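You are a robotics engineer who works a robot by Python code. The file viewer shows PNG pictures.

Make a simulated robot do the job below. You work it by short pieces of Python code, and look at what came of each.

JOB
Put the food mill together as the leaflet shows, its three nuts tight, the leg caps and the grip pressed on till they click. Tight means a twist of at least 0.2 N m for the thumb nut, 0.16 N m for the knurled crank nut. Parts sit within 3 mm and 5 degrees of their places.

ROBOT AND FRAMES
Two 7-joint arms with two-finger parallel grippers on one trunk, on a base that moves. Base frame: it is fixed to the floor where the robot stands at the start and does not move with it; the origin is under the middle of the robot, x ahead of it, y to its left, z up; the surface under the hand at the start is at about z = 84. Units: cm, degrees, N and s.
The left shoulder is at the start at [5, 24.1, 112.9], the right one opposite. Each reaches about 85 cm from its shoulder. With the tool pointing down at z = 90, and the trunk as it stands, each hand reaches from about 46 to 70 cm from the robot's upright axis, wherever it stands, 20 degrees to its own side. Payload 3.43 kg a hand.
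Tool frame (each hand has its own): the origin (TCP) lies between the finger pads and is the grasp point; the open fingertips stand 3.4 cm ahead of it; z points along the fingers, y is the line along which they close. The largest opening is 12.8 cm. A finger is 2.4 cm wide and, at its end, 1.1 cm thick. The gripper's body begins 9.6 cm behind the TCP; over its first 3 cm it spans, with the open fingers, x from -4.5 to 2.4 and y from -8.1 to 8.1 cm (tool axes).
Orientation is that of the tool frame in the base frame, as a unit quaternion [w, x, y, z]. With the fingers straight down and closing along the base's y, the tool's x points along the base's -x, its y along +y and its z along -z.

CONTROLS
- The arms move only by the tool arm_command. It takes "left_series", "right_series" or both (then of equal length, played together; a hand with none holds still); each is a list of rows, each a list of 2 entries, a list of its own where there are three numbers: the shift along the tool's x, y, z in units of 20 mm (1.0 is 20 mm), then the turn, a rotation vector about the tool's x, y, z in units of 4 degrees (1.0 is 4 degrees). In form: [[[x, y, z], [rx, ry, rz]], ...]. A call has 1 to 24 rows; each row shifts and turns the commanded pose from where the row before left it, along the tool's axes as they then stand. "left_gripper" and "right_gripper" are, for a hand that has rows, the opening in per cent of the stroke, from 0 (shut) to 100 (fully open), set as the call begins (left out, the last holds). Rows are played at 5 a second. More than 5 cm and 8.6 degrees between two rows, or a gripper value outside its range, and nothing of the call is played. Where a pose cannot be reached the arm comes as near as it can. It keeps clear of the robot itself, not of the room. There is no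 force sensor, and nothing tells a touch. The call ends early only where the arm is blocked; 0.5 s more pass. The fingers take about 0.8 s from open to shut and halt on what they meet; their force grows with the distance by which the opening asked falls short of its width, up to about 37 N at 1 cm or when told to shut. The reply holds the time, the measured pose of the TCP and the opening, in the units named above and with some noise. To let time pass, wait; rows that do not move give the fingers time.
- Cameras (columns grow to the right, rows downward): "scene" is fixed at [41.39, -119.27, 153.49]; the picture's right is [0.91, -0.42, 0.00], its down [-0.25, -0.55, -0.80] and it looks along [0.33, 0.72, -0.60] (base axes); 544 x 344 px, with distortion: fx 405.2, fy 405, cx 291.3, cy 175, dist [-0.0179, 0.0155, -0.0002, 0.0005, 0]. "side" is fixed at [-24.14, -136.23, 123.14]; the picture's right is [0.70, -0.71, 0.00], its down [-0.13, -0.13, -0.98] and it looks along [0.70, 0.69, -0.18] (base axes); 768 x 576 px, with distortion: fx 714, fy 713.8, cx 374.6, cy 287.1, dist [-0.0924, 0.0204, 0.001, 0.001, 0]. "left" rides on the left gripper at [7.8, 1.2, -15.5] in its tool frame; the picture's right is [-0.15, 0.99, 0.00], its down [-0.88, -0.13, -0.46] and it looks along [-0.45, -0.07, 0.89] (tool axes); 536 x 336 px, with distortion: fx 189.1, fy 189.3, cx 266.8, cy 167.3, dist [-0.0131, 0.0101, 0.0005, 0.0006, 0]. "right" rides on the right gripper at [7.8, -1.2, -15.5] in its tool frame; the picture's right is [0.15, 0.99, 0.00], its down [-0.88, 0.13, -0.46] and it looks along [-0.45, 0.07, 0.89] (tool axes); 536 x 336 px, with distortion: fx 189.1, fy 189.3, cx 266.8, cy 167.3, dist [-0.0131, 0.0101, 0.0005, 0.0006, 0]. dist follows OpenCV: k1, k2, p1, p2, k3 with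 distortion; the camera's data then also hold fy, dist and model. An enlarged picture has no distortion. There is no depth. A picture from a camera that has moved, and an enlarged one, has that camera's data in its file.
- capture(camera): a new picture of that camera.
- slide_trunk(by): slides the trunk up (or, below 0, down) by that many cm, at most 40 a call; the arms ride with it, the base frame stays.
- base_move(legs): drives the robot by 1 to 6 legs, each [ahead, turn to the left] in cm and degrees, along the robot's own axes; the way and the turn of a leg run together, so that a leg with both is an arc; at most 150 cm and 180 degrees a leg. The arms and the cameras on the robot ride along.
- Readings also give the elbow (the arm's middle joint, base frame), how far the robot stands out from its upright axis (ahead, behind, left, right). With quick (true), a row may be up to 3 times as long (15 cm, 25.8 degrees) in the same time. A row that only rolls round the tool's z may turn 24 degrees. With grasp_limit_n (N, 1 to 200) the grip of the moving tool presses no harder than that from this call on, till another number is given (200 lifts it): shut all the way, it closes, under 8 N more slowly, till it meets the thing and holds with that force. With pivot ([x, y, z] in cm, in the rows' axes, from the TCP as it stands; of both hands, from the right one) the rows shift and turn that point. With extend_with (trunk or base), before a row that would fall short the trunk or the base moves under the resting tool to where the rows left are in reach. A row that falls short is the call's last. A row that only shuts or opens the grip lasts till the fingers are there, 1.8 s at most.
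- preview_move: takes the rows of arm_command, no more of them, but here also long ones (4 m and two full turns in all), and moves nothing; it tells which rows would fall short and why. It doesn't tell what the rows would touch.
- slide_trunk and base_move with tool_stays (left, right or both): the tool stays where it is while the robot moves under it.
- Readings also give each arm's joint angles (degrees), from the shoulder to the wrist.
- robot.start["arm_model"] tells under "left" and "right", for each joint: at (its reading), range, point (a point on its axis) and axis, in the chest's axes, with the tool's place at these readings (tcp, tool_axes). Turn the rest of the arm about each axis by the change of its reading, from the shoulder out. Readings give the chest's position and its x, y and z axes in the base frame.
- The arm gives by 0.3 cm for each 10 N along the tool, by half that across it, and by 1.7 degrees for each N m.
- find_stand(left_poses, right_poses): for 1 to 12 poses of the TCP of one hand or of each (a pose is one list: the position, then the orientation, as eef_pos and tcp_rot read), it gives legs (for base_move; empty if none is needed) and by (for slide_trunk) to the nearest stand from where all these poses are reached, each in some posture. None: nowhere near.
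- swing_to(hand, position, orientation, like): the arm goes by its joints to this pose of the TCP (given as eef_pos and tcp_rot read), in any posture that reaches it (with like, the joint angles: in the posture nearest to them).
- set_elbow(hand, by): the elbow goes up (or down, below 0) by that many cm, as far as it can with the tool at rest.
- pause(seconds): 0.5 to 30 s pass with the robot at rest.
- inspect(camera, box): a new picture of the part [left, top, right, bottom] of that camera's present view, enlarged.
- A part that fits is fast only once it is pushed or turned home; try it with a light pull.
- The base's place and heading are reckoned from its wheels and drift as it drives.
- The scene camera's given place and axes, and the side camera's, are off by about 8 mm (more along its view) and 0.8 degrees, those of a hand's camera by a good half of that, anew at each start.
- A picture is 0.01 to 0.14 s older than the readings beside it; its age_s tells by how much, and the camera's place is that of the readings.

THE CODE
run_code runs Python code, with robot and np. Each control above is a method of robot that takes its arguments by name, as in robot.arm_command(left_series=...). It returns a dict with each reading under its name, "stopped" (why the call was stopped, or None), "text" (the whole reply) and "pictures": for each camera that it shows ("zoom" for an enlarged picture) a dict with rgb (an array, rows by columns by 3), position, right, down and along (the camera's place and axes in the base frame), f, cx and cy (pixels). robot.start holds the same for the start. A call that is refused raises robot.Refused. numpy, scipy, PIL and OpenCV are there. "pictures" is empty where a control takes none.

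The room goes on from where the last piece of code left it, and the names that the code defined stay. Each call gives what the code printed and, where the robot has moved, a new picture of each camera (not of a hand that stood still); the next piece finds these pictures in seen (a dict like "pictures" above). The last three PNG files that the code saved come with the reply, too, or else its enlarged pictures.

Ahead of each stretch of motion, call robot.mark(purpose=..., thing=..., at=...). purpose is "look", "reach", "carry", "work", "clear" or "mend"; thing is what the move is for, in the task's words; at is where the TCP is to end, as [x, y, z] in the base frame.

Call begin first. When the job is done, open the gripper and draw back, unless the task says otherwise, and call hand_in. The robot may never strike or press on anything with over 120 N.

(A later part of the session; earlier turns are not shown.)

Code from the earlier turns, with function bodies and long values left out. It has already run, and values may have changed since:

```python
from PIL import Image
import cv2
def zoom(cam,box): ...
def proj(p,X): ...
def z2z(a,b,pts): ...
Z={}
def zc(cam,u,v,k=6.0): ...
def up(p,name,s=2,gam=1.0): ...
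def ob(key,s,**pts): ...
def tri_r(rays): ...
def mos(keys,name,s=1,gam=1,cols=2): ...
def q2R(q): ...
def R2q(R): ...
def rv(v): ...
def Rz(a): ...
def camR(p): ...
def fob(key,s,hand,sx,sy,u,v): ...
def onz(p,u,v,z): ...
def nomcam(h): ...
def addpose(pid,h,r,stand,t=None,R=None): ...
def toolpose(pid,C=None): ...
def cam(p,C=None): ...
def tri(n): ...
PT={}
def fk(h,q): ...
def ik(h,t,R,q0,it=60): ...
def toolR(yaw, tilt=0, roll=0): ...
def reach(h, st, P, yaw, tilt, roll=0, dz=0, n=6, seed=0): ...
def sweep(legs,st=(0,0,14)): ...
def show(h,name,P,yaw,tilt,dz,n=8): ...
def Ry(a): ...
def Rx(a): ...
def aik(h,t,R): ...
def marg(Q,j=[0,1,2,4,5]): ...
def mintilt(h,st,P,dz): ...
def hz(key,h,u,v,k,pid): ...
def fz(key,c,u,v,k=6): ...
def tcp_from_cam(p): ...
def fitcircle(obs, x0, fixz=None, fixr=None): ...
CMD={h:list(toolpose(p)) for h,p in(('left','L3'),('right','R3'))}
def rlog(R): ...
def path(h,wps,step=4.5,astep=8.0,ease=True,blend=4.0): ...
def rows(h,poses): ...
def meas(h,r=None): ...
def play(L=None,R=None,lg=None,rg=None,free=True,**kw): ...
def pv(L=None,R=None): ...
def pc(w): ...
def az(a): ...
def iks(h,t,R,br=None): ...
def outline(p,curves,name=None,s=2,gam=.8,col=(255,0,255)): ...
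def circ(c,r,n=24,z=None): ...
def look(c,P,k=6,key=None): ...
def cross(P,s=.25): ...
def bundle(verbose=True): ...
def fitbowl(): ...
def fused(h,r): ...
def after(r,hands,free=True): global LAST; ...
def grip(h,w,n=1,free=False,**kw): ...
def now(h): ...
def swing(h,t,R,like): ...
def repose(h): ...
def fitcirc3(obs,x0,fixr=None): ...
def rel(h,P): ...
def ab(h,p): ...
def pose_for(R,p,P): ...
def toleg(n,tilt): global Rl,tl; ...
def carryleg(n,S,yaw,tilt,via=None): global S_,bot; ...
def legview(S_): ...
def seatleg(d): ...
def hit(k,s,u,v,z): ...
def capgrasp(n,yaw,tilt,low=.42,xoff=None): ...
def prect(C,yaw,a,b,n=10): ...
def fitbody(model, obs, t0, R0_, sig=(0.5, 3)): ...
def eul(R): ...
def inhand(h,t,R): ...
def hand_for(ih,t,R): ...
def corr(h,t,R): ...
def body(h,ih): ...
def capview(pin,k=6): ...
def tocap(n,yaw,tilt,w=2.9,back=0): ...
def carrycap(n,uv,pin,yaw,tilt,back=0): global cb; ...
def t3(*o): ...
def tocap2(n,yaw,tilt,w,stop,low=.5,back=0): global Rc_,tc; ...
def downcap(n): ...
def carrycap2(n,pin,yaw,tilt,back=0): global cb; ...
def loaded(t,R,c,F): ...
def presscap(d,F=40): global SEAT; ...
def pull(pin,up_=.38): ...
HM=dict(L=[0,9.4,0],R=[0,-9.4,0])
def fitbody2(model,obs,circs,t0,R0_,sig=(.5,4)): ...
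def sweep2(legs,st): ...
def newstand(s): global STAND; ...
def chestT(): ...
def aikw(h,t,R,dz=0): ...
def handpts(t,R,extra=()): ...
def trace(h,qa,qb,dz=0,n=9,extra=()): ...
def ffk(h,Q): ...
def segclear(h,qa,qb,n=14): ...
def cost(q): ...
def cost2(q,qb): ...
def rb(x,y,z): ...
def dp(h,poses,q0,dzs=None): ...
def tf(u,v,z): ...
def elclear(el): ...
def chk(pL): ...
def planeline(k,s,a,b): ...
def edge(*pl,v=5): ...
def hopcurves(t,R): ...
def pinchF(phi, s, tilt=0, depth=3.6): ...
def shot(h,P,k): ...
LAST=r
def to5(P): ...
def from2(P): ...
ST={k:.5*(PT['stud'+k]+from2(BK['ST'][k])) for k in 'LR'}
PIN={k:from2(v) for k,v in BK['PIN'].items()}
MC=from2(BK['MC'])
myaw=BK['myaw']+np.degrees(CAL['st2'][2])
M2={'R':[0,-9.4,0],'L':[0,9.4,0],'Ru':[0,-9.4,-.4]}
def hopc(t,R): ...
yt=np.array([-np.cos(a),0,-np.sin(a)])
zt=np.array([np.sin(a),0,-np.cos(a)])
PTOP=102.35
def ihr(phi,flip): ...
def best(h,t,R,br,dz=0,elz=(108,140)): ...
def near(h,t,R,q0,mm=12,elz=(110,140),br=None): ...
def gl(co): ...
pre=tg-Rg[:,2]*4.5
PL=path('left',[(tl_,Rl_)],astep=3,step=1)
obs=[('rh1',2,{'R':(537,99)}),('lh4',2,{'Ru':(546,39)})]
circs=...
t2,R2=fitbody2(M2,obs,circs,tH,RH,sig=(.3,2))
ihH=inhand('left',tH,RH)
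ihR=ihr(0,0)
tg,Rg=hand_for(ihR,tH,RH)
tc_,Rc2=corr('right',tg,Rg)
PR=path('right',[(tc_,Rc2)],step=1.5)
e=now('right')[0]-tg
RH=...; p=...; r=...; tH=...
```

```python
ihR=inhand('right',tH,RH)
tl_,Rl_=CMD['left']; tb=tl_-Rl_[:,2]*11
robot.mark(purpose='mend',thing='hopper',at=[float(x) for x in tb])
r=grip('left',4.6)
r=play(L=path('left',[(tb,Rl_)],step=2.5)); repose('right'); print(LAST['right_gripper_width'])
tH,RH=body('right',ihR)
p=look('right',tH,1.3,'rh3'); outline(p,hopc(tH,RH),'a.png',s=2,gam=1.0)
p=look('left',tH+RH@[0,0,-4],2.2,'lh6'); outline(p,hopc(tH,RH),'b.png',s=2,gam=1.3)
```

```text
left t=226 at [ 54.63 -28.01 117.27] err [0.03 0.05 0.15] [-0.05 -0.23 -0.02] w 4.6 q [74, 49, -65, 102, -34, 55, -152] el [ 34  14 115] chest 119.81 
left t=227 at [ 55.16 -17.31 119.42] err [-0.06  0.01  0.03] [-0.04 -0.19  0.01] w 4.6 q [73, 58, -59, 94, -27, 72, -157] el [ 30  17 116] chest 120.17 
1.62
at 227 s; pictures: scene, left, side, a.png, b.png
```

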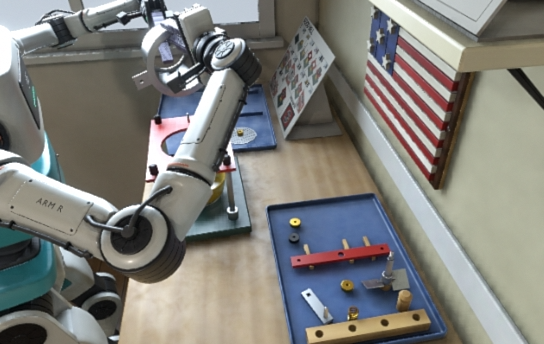

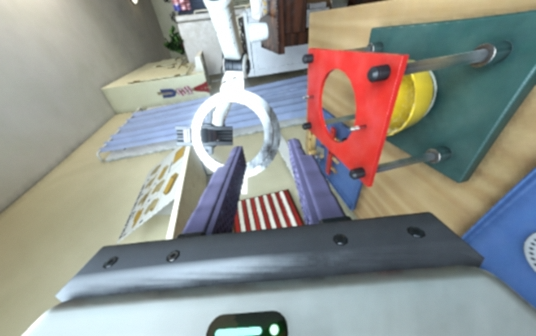

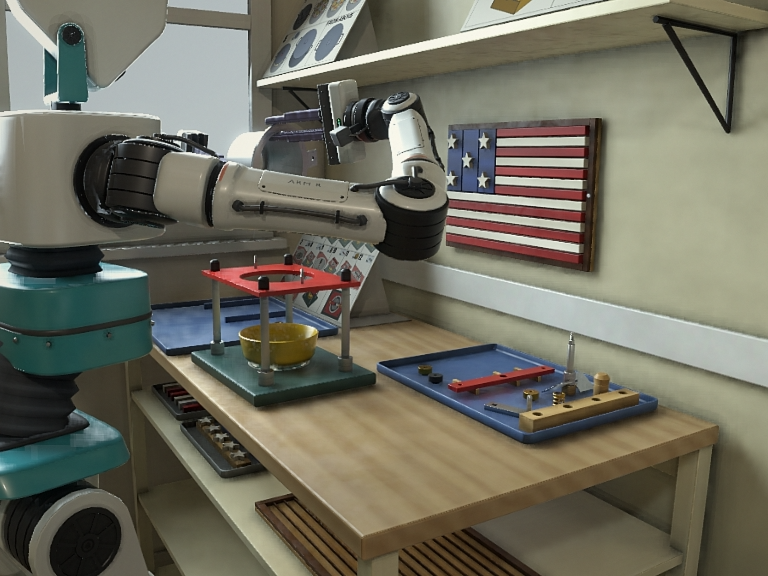

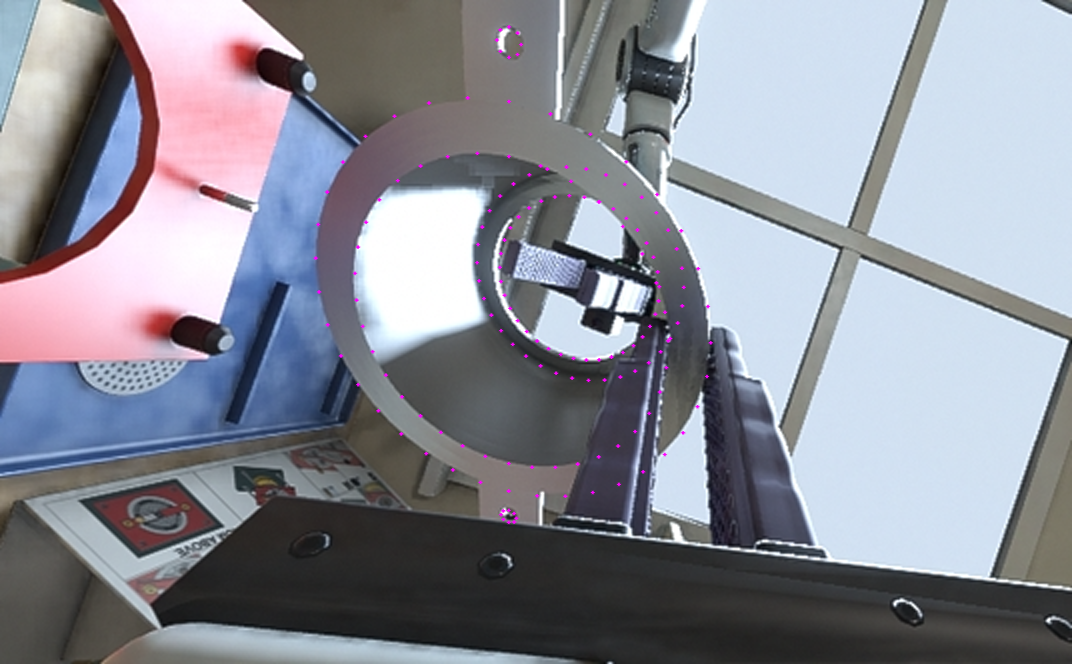

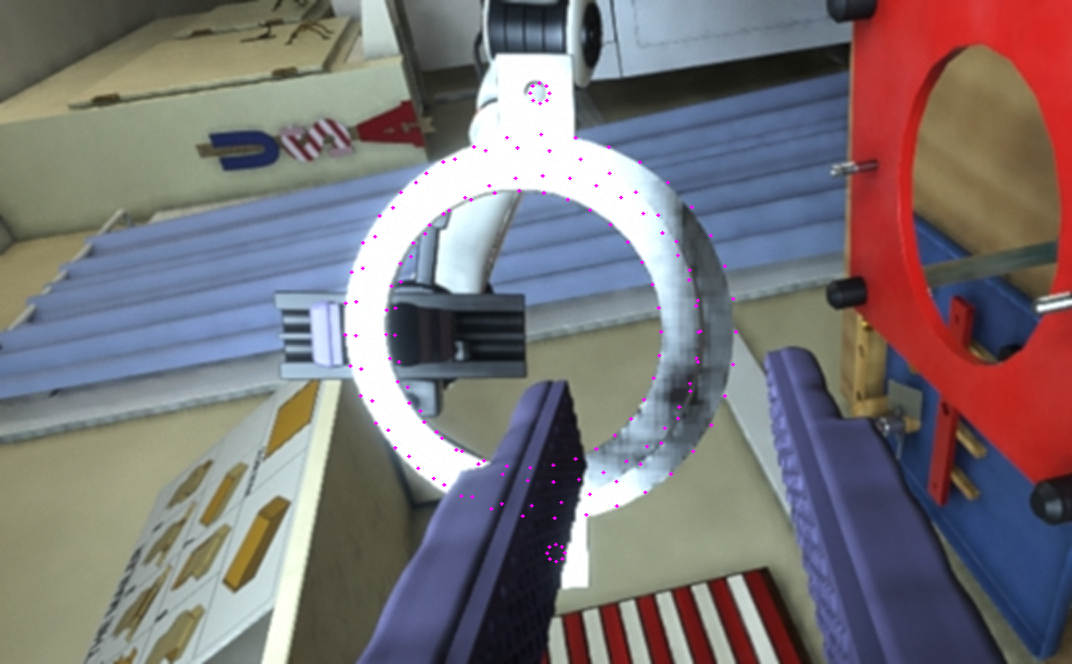

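```python
HPTS=np.vstack([circ([0,0,0],7.85,36,-.4),circ([0,0,0],5.66,36,-7.85),[[x,y,-.4] for x in(-1.5,1.5) for y in(-10.9,10.9,-9,9)]])
def bodypath(h,ih,wps,**kw):
    """path in the held body's frame -> hand poses"""
    keep=CMD[h]; CMD['tmp']=[keep[0]+keep[1]@ih[0],keep[1]@ih[1]]
    P=path('tmp',wps,**kw); del CMD['tmp']
    return [hand_for(ih,t,R) for t,R in P],P
Rf=Rz(myaw)@Ry(1.5); tf_=np.r_[MC[:2],PTOP+7.85+1.0]
Rm=RH@rv(.85*rlog(RH.T@Rf))
PR,PB=bodypath('right',ihR,[(tf_+[0,0,3.0],Rm,2.5),(tf_,Rf,1.2)],astep=6,blend=2)
tl_,Rl_=now('left'); lf=np.array([tl_+Rl_@[x,y,3.4] for x in(-1.2,1.2) for y in(-3.4,3.4)])
obst=np.array([ST['L'],ST['R']]+[np.r_[PIN[k][:2],104.4] for k in PIN])
for (t,R),(tb,Rb) in zip(PR,PB):
    X=HPTS@Rb.T+tb; Hh=handpts(t,R)
    print(t.round(1),'low',X[:,2].min().round(1),'obst',np.linalg.norm(X[:,None]-obst,axis=2).min().round(1),'left',np.linalg.norm(np.vstack([X,Hh])[:,None]-lf,axis=2).min().round(1),'minx',Hh[:,0].min().round(),best('right',t,R,-1))
pv(R=PR)
```

```text
[ 54.9 -37.9 128.1] low 113.2 obst 11.2 left 6.4 minx 49.0 (36, [59, 35, -22, 99, 128, -76, 40], array([ 43., -73., 108.]))
[ 54.4 -37.5 127.7] low 112.8 obst 10.2 left 5.9 minx 49.0 (34, [62, 34, -23, 98, 126, -81, 39], array([ 44., -72., 109.]))
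[ 53.9 -37.  127.2] low 112.3 obst 9.2 left 5.5 minx 49.0 (33, [69, 38, -33, 96, 131, -80, 34], array([ 45., -74., 113.]))
[ 53.4 -36.6 126.7] low 111.9 obst 8.3 left 5.2 minx 48.0 (32, [75, 39, -39, 95, 132, -81, 31], array([ 45., -74., 115.]))
[ 52.9 -36.2 126.1] low 111.5 obst 7.6 left 5.3 minx 47.0 (31, [80, 40, -45, 95, 133, -83, 28], array([ 45., -74., 117.]))
[ 52.4 -35.9 125.5] low 110.5 obst 7.0 left 5.6 minx 46.0 (31, [85, 40, -50, 94, 133, -84, 26], array([ 45., -74., 119.]))
[ 51.9 -35.6 124.8] low 109.6 obst 6.5 left 6.1 minx 45.0 (30, [90, 39, -56, 94, 134, -85, 24], array([ 46., -74., 121.]))
[ 51.4 -35.3 124. ] low 108.8 obst 6.1 left 6.7 minx 45.0 (29, [95, 39, -61, 94, 133, -86, 22], array([ 46., -74., 123.]))
[ 50.8 -35.  123.3] low 108.1 obst 5.9 left 6.8 minx 44.0 (28, [100, 38, -66, 95, 133, -87, 20], array([ 46., -73., 125.]))
[ 50.3 -34.8 122.4] low 107.4 obst 5.7 left 7.0 minx 43.0 (28, [108, 38, -76, 95, 136, -84, 15], array([ 45., -73., 129.]))
[ 49.9 -34.6 121.6] low 106.8 obst 5.4 left 6.8 minx 42.0 (29, [112, 36, -81, 96, 135, -85, 14], array([ 45., -72., 130.]))
[ 49.4 -34.5 120.7] low 106.3 obst 5.1 left 6.4 minx 42.0 (30, [116, 34, -84, 97, 134, -85, 12], array([ 44., -71., 132.]))
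[ 48.9 -34.4 119.7] low 105.8 obst 4.7 left 6.3 minx 41.0 (30, [119, 32, -88, 99, 133, -85, 11], array([ 44., -71., 134.]))
[ 48.5 -34.3 118.8] low 105.5 obst 4.2 left 6.5 minx 41.0 (30, [123, 30, -91, 100, 132, -85, 11], array([ 44., -69., 135.]))
[ 48.1 -34.3 117.7] low 105.1 obst 3.7 left 5.8 minx 40.0 (31, [126, 28, -94, 102, 130, -84, 10], array([ 43., -68., 137.]))
[ 47.8 -34.4 116.5] low 104.7 obst 3.3 left 5.5 minx 40.0 (32, [132, 25, -102, 104, 132, -81, 7], array([ 42., -67., 139.]))
[ 47.6 -34.5 115. ] low 104.2 obst 3.2 left 5.7 minx 39.0 (32, [130, 23, -99, 106, 126, -83, 10], array([ 42., -66., 139.]))
[ 47.4 -34.6 113.4] low 103.5 obst 3.6 left 6.5 minx 38.0 (33, [132, 20, -102, 109, 123, -82, 10], array([ 42., -64., 140.]))
[ 47.3 -34.7 112.6] low 103.2 obst 4.0 left 7.0 minx 37.0 (32, [131, 19, -101, 110, 121, -83, 12], array([ 43., -64., 139.]))
19 rows: every row is in reach
at 227 s; pictures: scene, side
```

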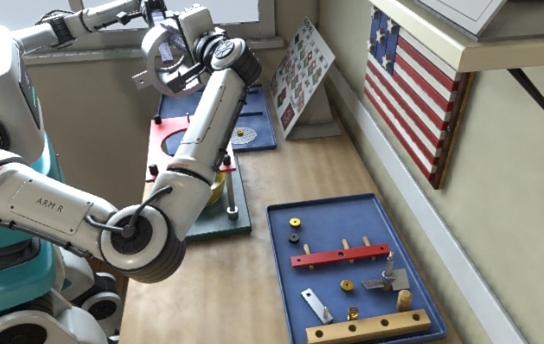

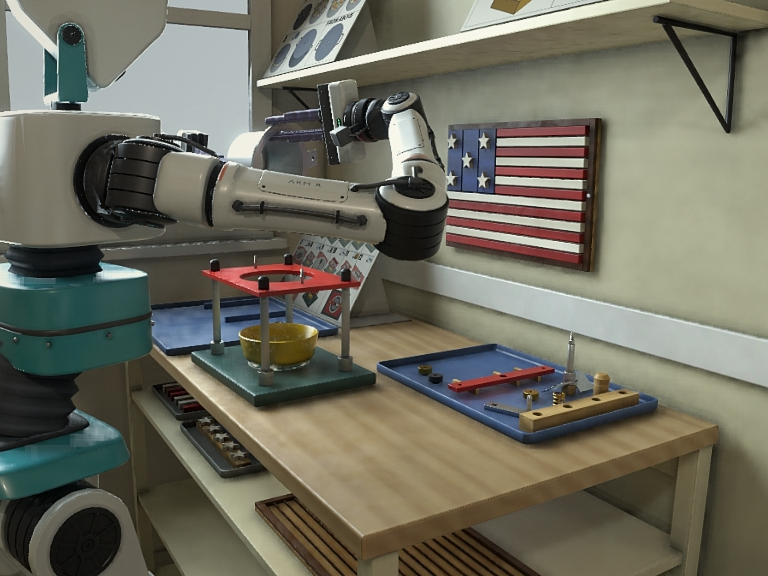

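```python
robot.mark(purpose='carry',thing='hopper',at=[float(x) for x in PR[-1][0]])
r=play(R=PR)
tH,RH=body('right',ihR); print(tH,eul(RH))
p1=look('right',tH,1.3,'rh4'); p2=look('left',tH+RH@[0,0,-4],2.2,'lh7'); p3=look('side',tH+RH@[0,0,-4],6,'dh4')
outline(p1,hopc(tH,RH),'a.png',s=2,gam=1.0); outline(p2,hopc(tH,RH),'b.png',s=2,gam=1.3); outline(p3,hopc(tH,RH),'c.png',s=1.5,gam=1.0)
```

```text
right t=232 at [ 47.24 -34.7  112.57] err [-0.06  0.01 -0.04] [0.25 0.44 0.07] w 1.62 q [111, 19, -81, 110, 109, -100, 19] el [ 47 -64 131] chest 119.95 
[ 54.26 -36.22 111.1 ] [-11.88   1.98   0.15]
at 232 s; pictures: scene, right, side, a.png, b.png, c.png
```

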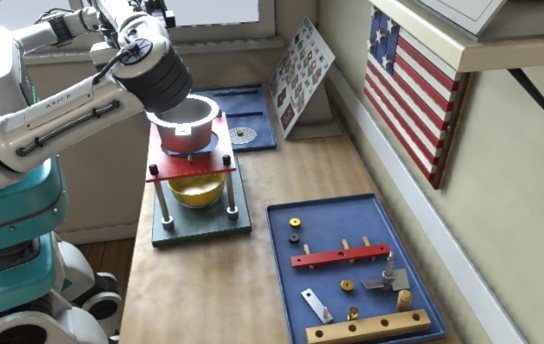

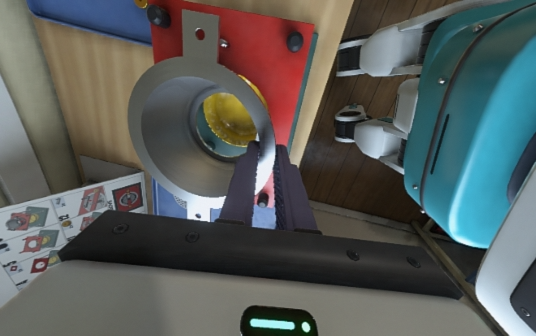

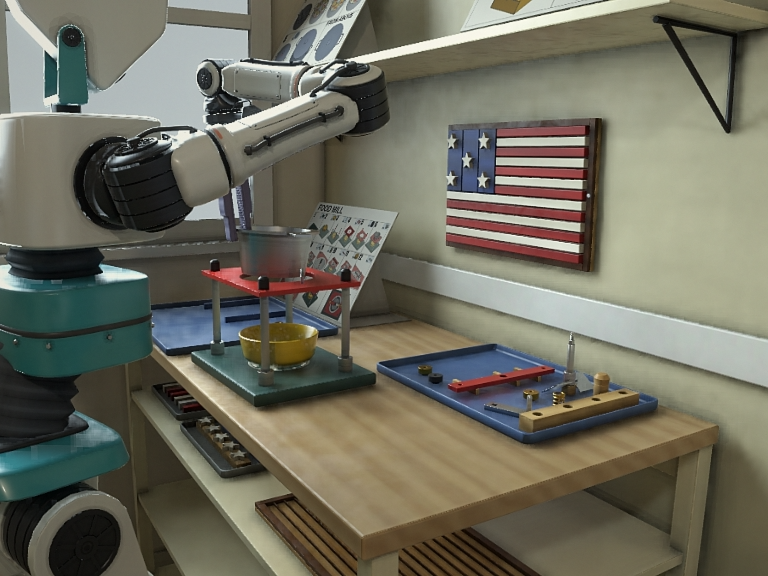

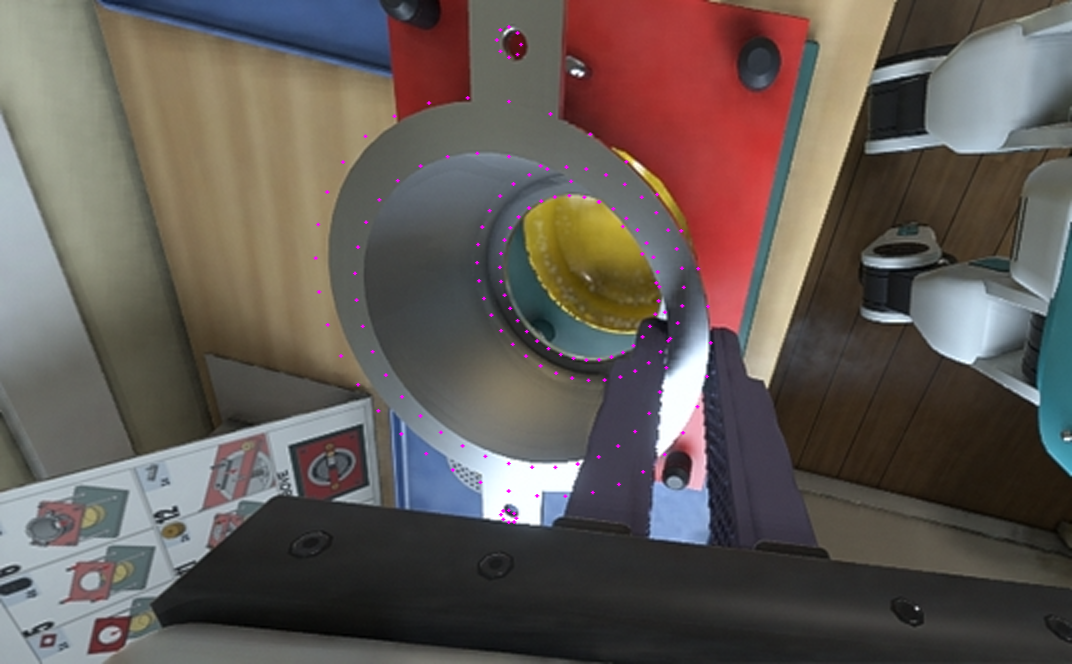

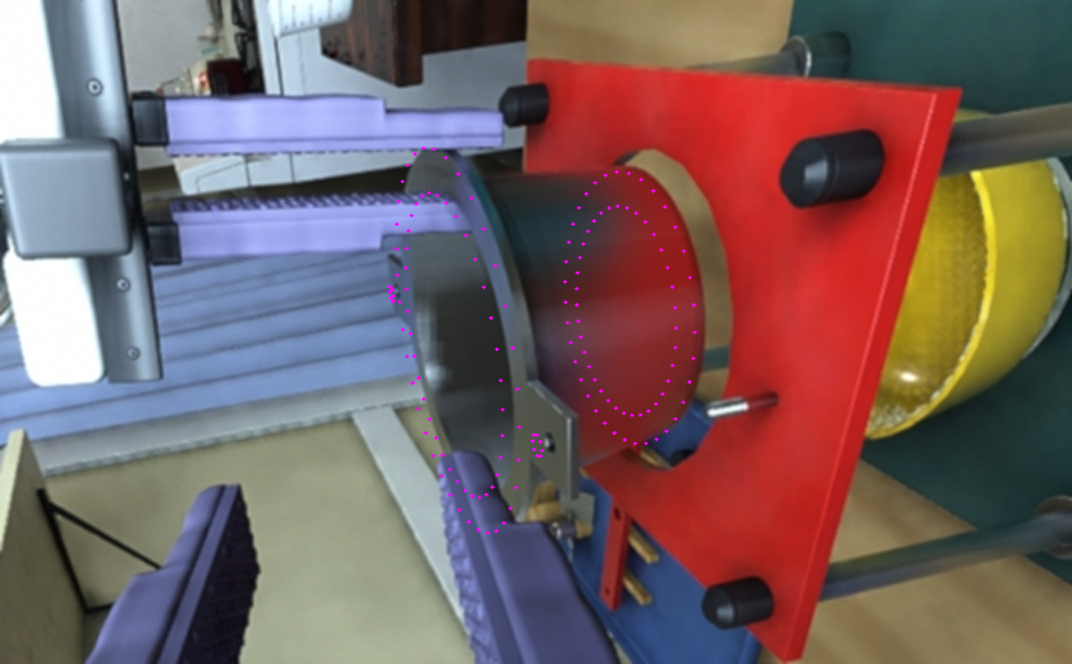

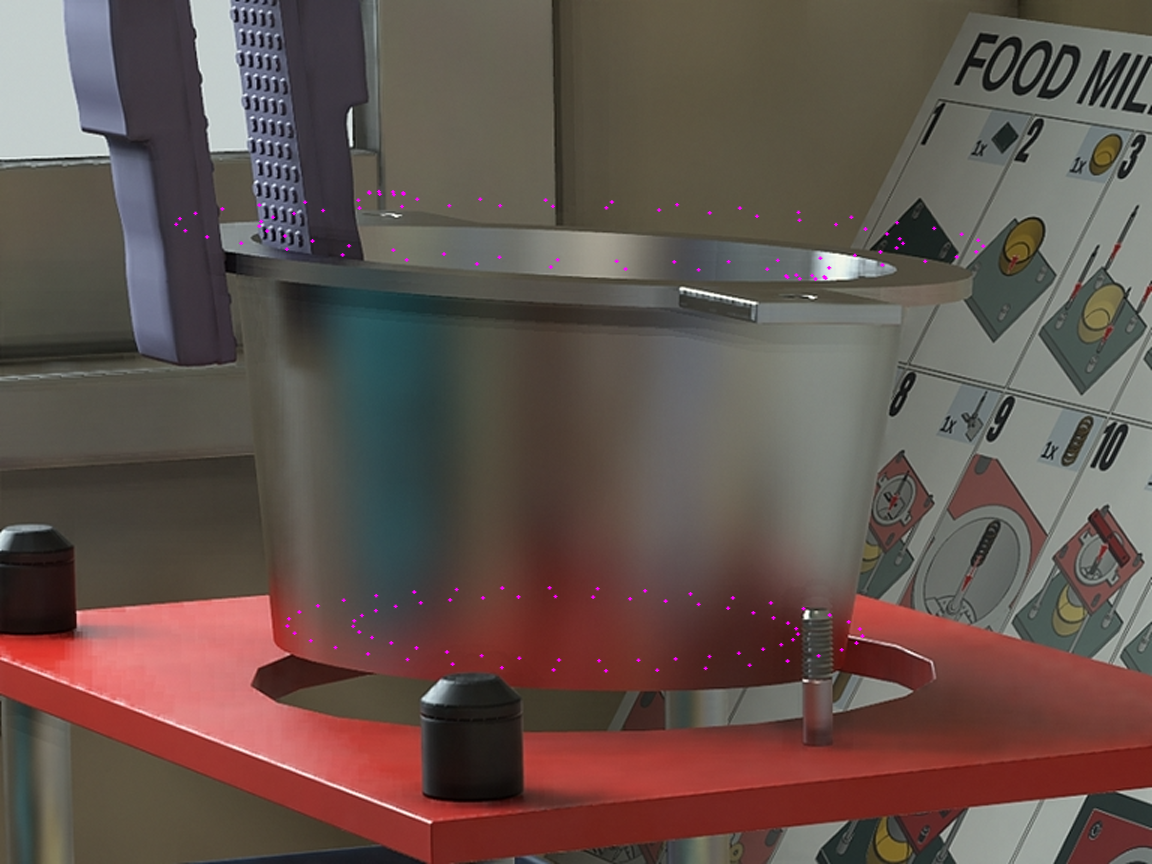

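```python
obs=[('rh4',2,{'R':(514,44),'L':(511,512)}),('lh7',2,{'L':(548,442)}),('dh4',1.5,{'R':(798,297),'L':(384,215)})]
circs=[('rh4',2,7.85,0,[(329,260),(365,160),(440,107),(350,355),(420,440)]),('rh4',2,6.27,0,[(364,270),(400,183),(480,153),(400,385),(480,452)]),('dh4',1.5,5.66,-7.85,[(640,690),(500,686),(760,678)])]
t2,R2=fitbody2(M2,obs,circs,tH,RH,sig=(.5,4)); print(t2,eul(R2),inhand('right',t2,R2)[0],ihR[0])
print(proj(cam('dh4'),ST['R'])*1.5,proj(cam('lh7'),ST['L'])*2)
ihR=inhand('right',t2,R2)
Rf=Rz(myaw)@Ry(3.5); tf_=np.r_[MC[:2],ST['L'][2]+.4+.6]
t_,R_=corr('right',*hand_for(ihR,tf_,Rf)); print(t_-CMD['right'][0])
mid=np.r_[t_[:2],CMD['right'][0][2]-1.2]
robot.mark(purpose='carry',thing='hopper',at=[float(x) for x in t_])
r=play(R=path('right',[(mid,R_,.7),(t_,R_,1.2)],blend=.4))
tH,RH=body('right',ihR); print(tH,eul(RH))
def studc(): return [circ(ST[k]*[1,1,0],.3,10,ST[k][2]) for k in 'LR']
def earc(t,R): return [t+circ(HM[k],.38,10,0)@R.T for k in HM]
pR=tH+RH@HM['R']; pL=tH+RH@HM['L']
A=outline(look('right',pR,6,'e1'),earc(tH,RH)+studc(),None,s=1);B=outline(look('left',pL,6,'e2'),earc(tH,RH)+studc(),None,s=1)
C=outline(look('scene',pR,6,'e3'),earc(tH,RH)+studc(),None,s=1);D=outline(look('right',pL,6,'e4'),earc(tH,RH)+studc(),None,s=1)
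Image.fromarray(np.vstack([np.hstack([A[:330,:536],B[:330,:536]]),np.hstack([C[:330,:536],D[:330,:536]])])).save('a.png')
outline(look('side',tH,6,'e5'),earc(tH,RH)+studc(),'b.png',s=1.5,gam=1)
```

```text
fit res 3.7
[ 54.21 -36.14 110.71] [-12.12   2.29  -0.09] [ 0.04 -6.87  2.64] [ 0.11 -6.98  2.26]
[[811.57 608.23]] [[707.17 410.98]]
[ 0.16 -0.14 -4.68]
right t=234 at [ 47.37 -34.84 107.99] err [-0.06  0.    0.07] [-0.02 -0.06 -0.01] w 1.62 q [106, 20, -84, 113, 104, -96, 20] el [ 48 -64 128] chest 119.96 
[ 54.32 -36.27 106.02] [-12.02   3.14  -0.1 ]
at 234 s; pictures: scene, right, side, a.png, b.png
```

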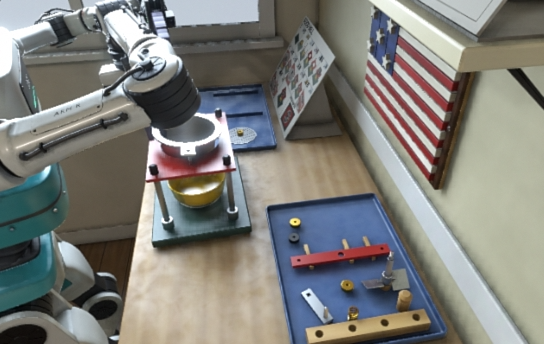

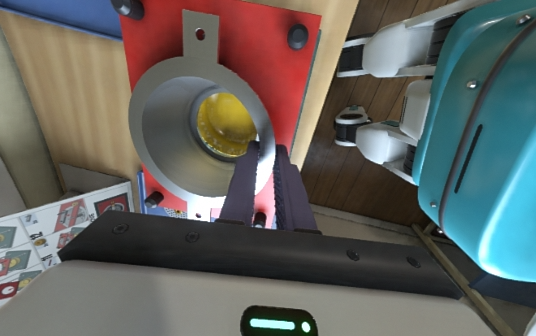

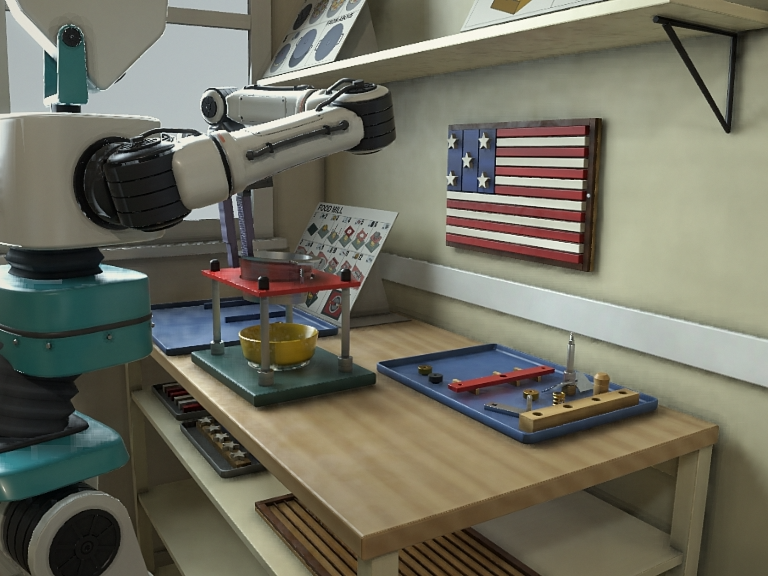

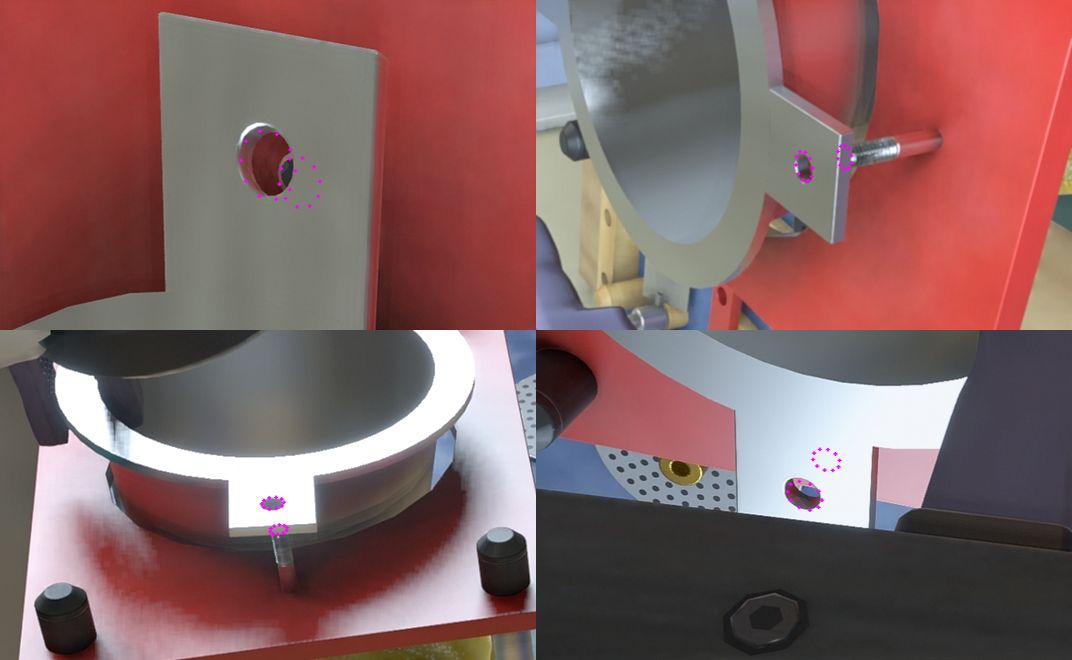

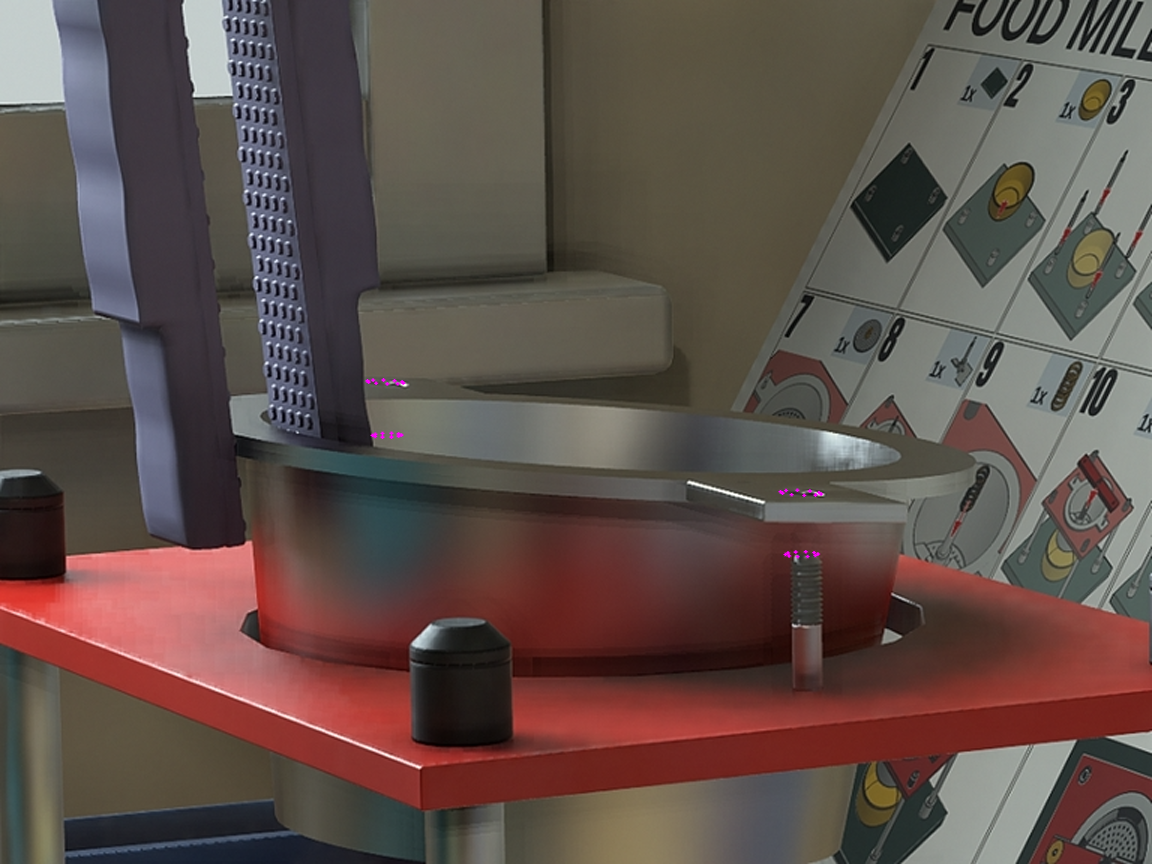

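```python
U_=az(myaw); V_=az(myaw+90); print(U_,V_)
Rf=Rz(myaw+.2)@Ry(4.0); tf_=np.r_[MC[:2],0]+.05*U_-.02*V_+[0,0,PTOP+2]
t_,R_=hand_for(ihR,tf_,Rf)
tips=np.array([t_+R_@[x,y,3.4] for x in(-1.2,1.2) for y in(.8,2.0)]); dz=PTOP+.2-tips[:,2].min(); tf_[2]+=dz
print('flange top over plate',tf_[2]-PTOP)
t_,R_=corr('right',*hand_for(ihR,tf_,Rf)); print(t_-CMD['right'][0])
c0=CMD['right'][0]
robot.mark(purpose='carry',thing='hopper',at=[float(x) for x in t_])
r=play(R=path('right',[(np.r_[t_[:2],c0[2]-.3],R_,.4),(t_,R_,.4)],blend=0,ease=False),free=False)
tH,RH=body('right',ihR); print(tH,eul(RH))
pR=tH+RH@HM['R']; pL=tH+RH@HM['L']
A=outline(look('right',pR,6,'e1'),earc(tH,RH)+studc(),None,s=1);B=outline(look('left',pL,6,'e2'),earc(tH,RH)+studc(),None,s=1)
C=outline(look('scene',pR,6,'e3'),earc(tH,RH)+studc(),None,s=1);D=outline(look('right',pL,6,'e4'),earc(tH,RH)+studc(),None,s=1)
Image.fromarray(np.vstack([np.hstack([A[:330,:536],B[:330,:536]]),np.hstack([C[:330,:536],D[:330,:536]])])).save('a.png')
outline(look('side',tH,6,'e5'),earc(tH,RH)+studc(),'b.png',s=1.5,gam=1)
```

```text
[ 0.98 -0.21  0.  ] [0.21 0.98 0.  ]
flange top over plate 1.677138227880576
[ 0.08 -0.05 -1.89]
right t=235 at [ 47.37 -34.86 106.04] err [-0.13  0.04 -0.02] [-0.03 -0.11  0.14] w 1.62 q [104, 21, -85, 114, 102, -95, 20] el [ 49 -64 127] chest 119.96 
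[ 54.29 -36.23 103.98] [-11.61   3.93  -0.01]
at 235 s; pictures: scene, right, side, a.png, b.png
```

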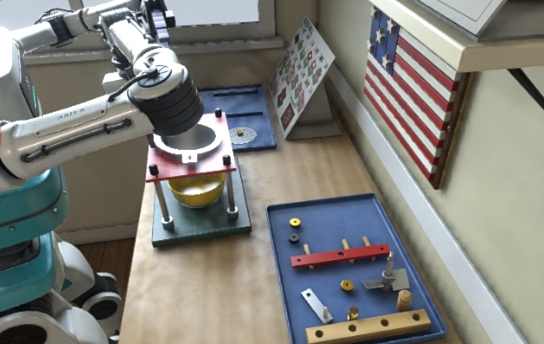

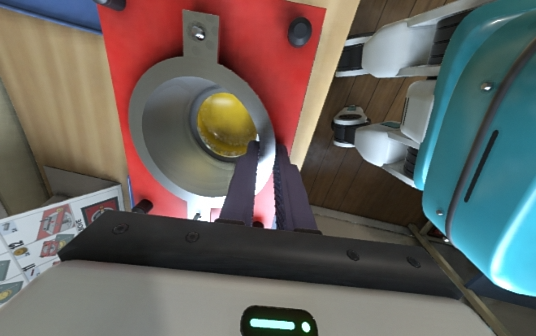

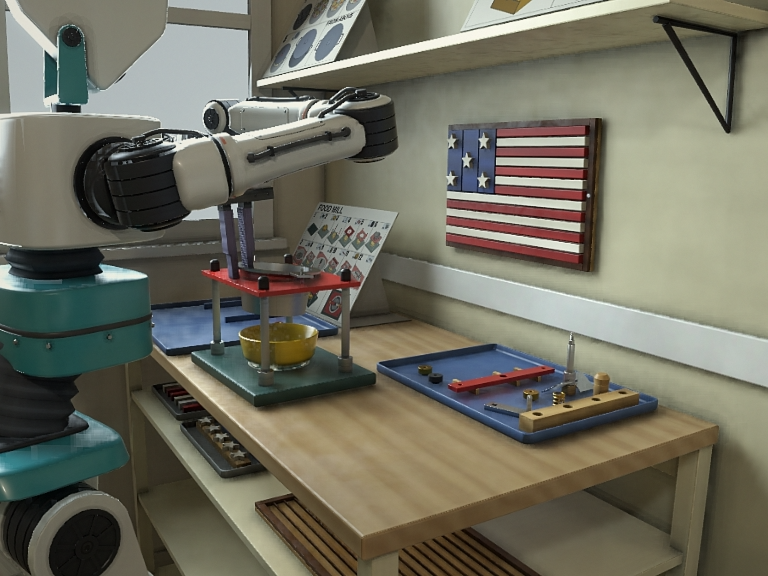

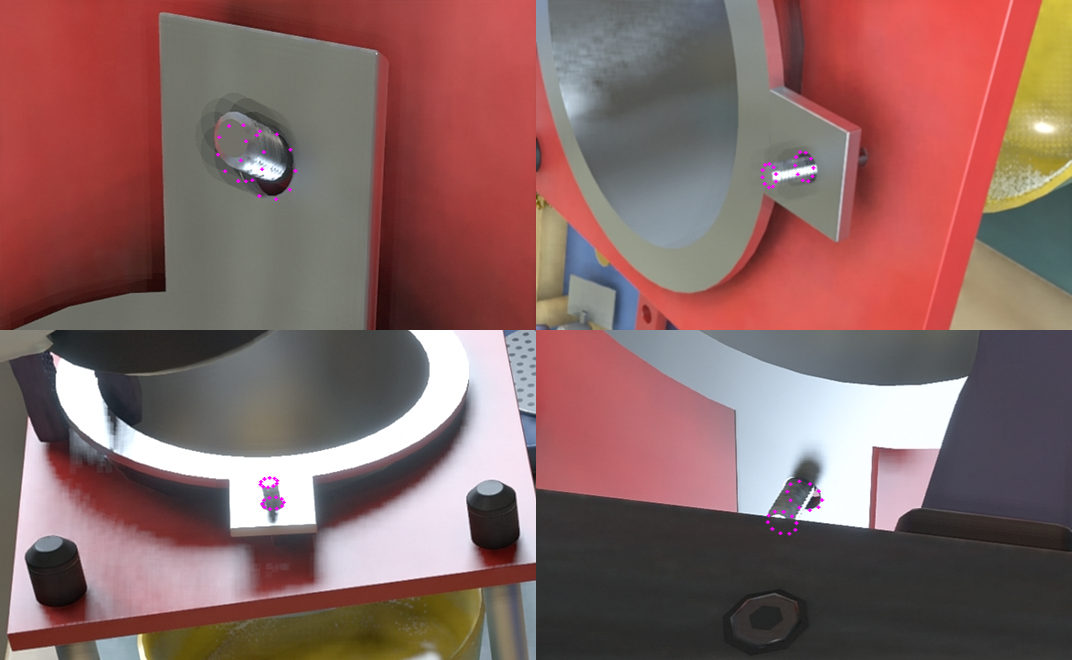

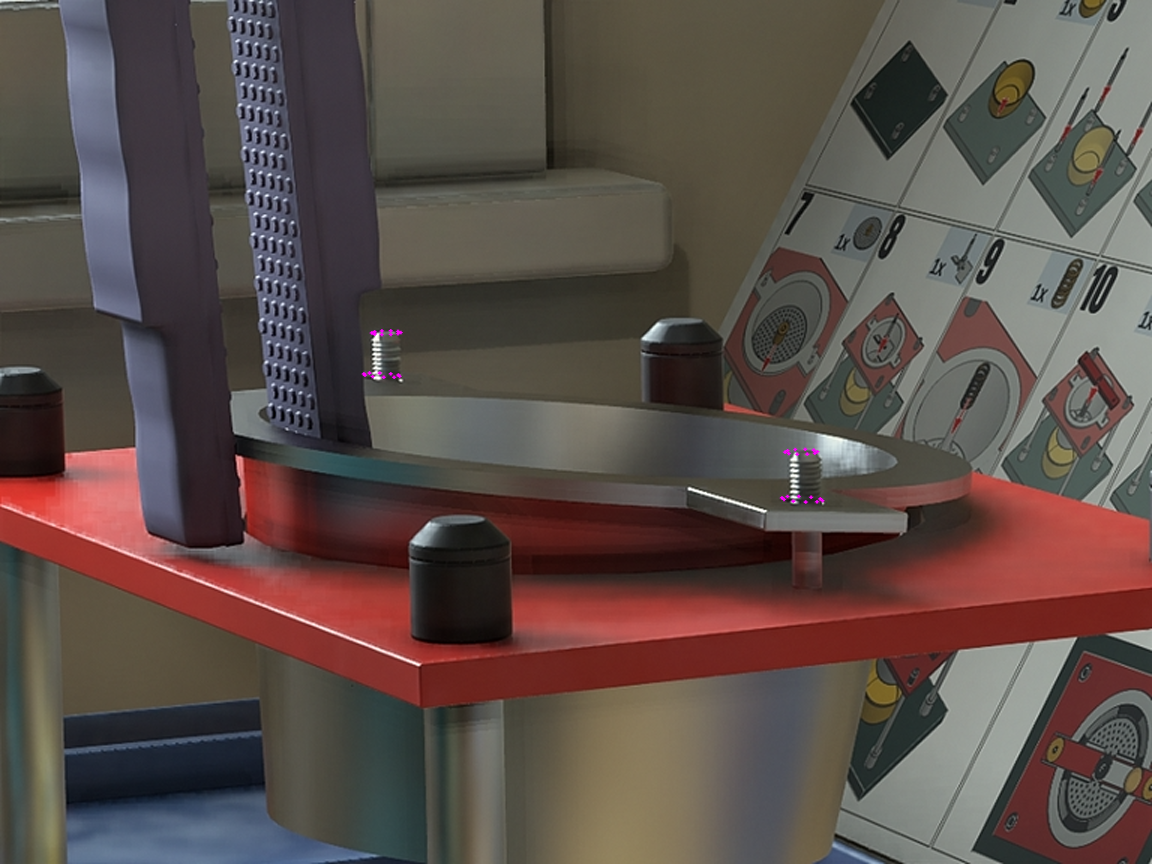

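```python
robot.mark(purpose='clear',thing='hopper',at=[float(x) for x in CMD['right'][0]])
r=grip('right',2.7)
tH=np.r_[MC[:2],PTOP+.4]; RH=Rz(myaw)
outline(look('side',tH,6,'e5'),earc(tH,RH)+studc()+hopc(tH,RH),'b.png',s=1.5,gam=1)
outline(look('left',tH,2.5,'e2'),earc(tH,RH)+studc()+hopc(tH,RH),'a.png',s=2,gam=1)
outline(look('right',tH,1.3,'e1'),earc(tH,RH)+studc()+hopc(tH,RH),'c.png',s=2,gam=1)
```

```text
right t=236 at [ 47.35 -34.85 106.03] err [-0.15  0.04 -0.02] [-0.04 -0.09  0.14] w 2.72 q [104, 21, -85, 114, 102, -95, 20] el [ 49 -64 127] chest 119.96
at 236 s; pictures: scene, right, side, b.png, a.png, c.png
```

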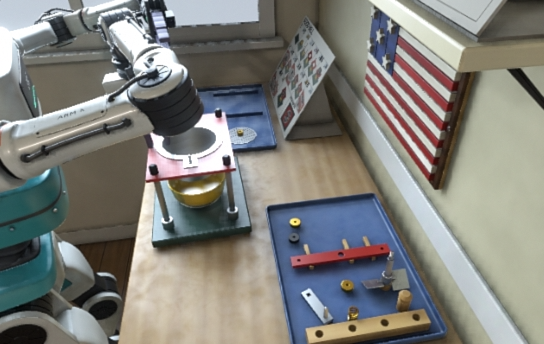

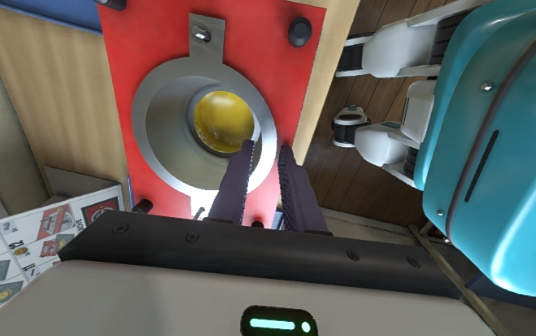

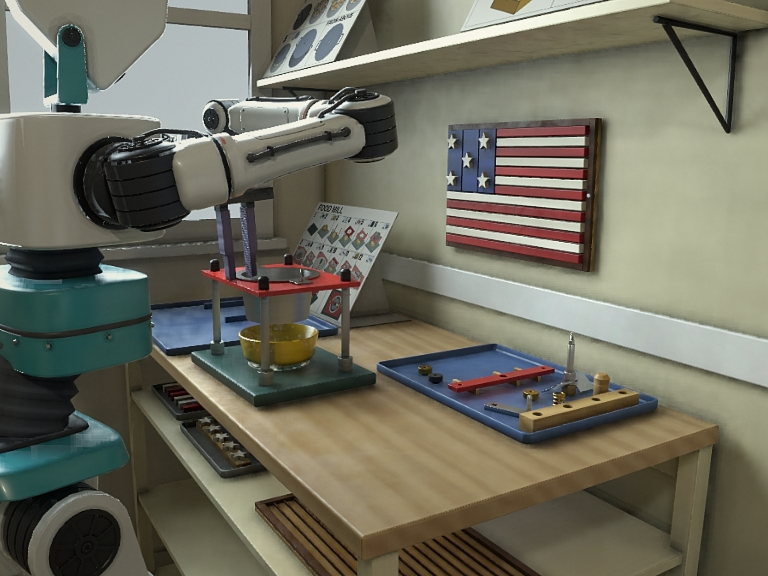

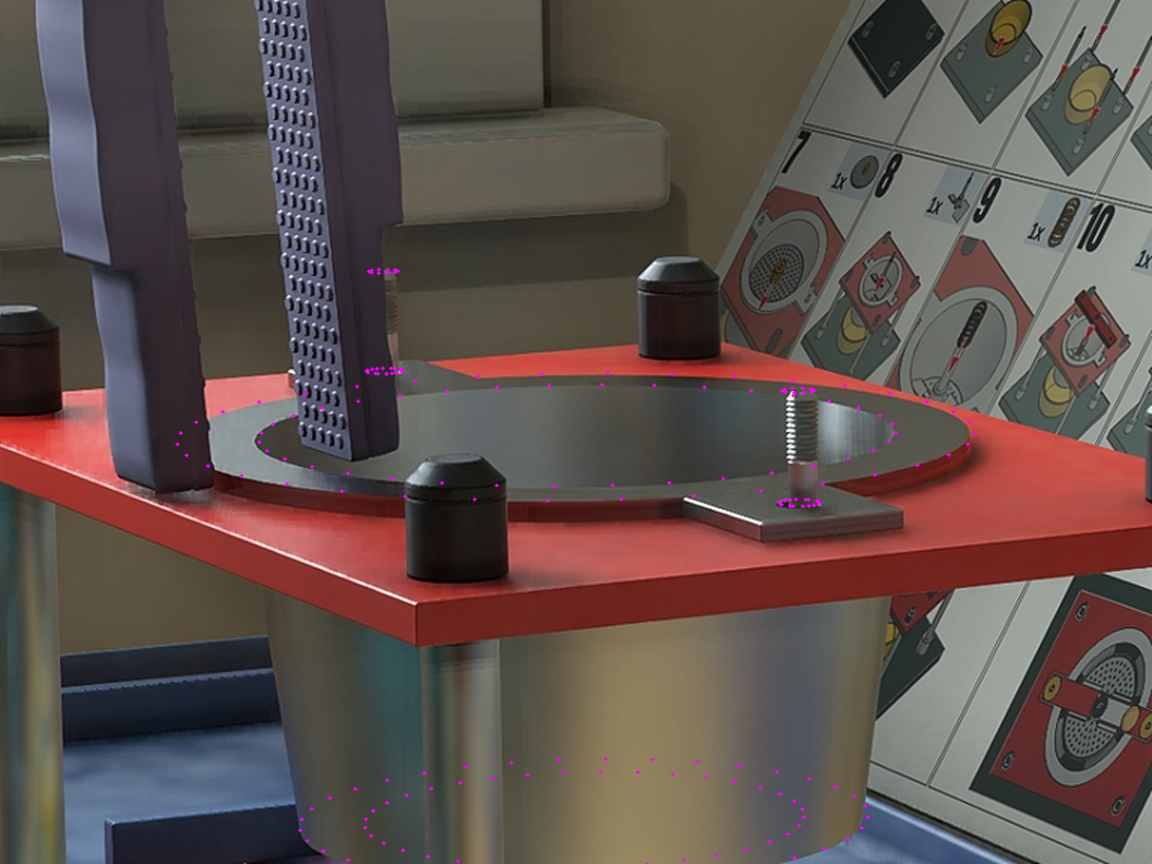

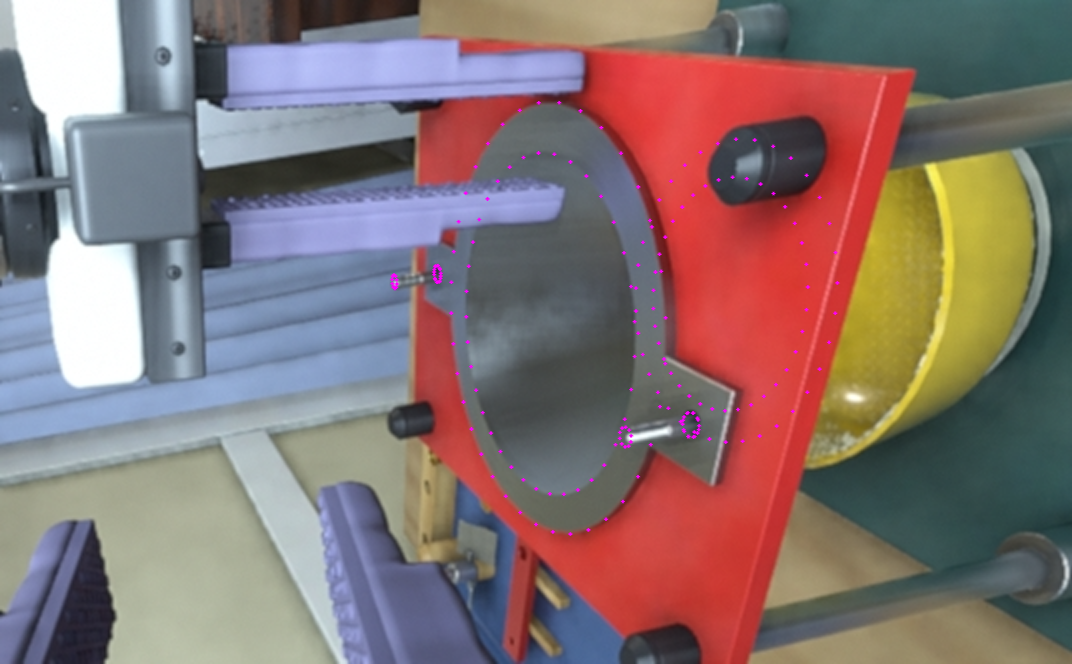

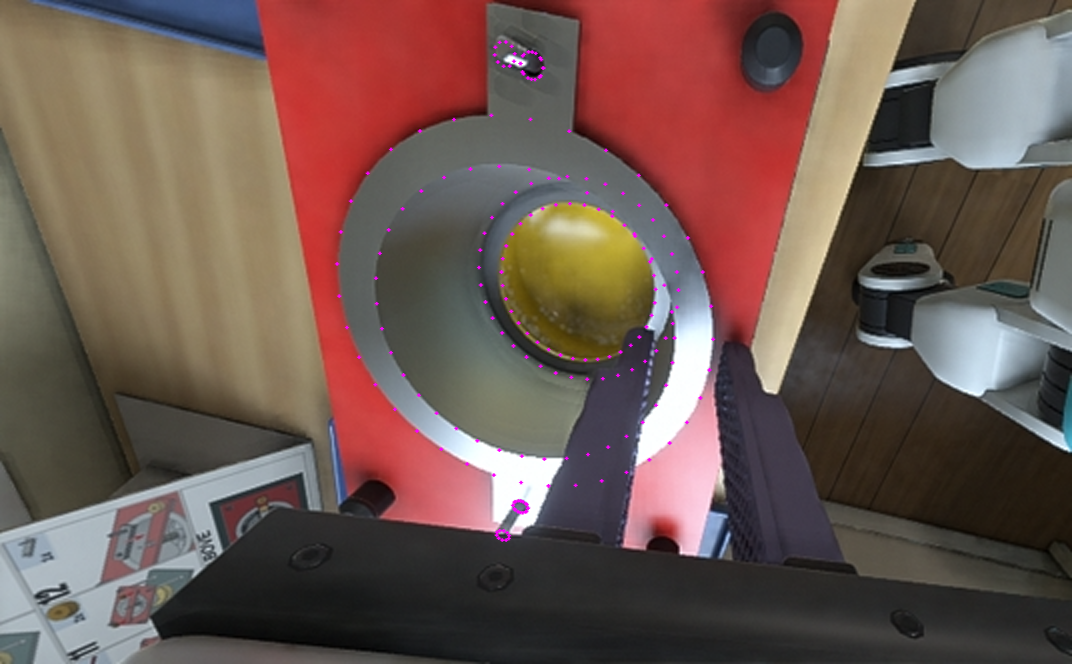

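```python
a=zoom('side',[300,215,400,300]); Image.fromarray(cv2.resize(a['rgb'],None,fx=1.5,fy=1.5,interpolation=cv2.INTER_CUBIC)).save('a.png')
import os; print([k for k in Z if 'leaf' in k or k.startswith('lf')], [f for f in os.listdir('.') if f.endswith('.png')])
outline(look('scene',PT['sv'],6,'sv1'),[circ(PT['sv']*[1,1,0],5.25,36,84.65),circ(PT['sv']*[1,1,0],1.05,12,86.26)],'b.png',s=2)
print(PT['sv'],PT['rot'])
```

```text
['lfa', 'lfb', 'lfl', 'lf', 'lf2', 'lf3', 'lf4', 'lf5', 'lf6'] ['l1.png', 'a.png', 'c.png', 'l0.png', 'b.png']
[ 74.03 -10.84  86.26] [ 82.22 -79.38  94.9 ]
at 236 s; pictures: a.png, b.png
```

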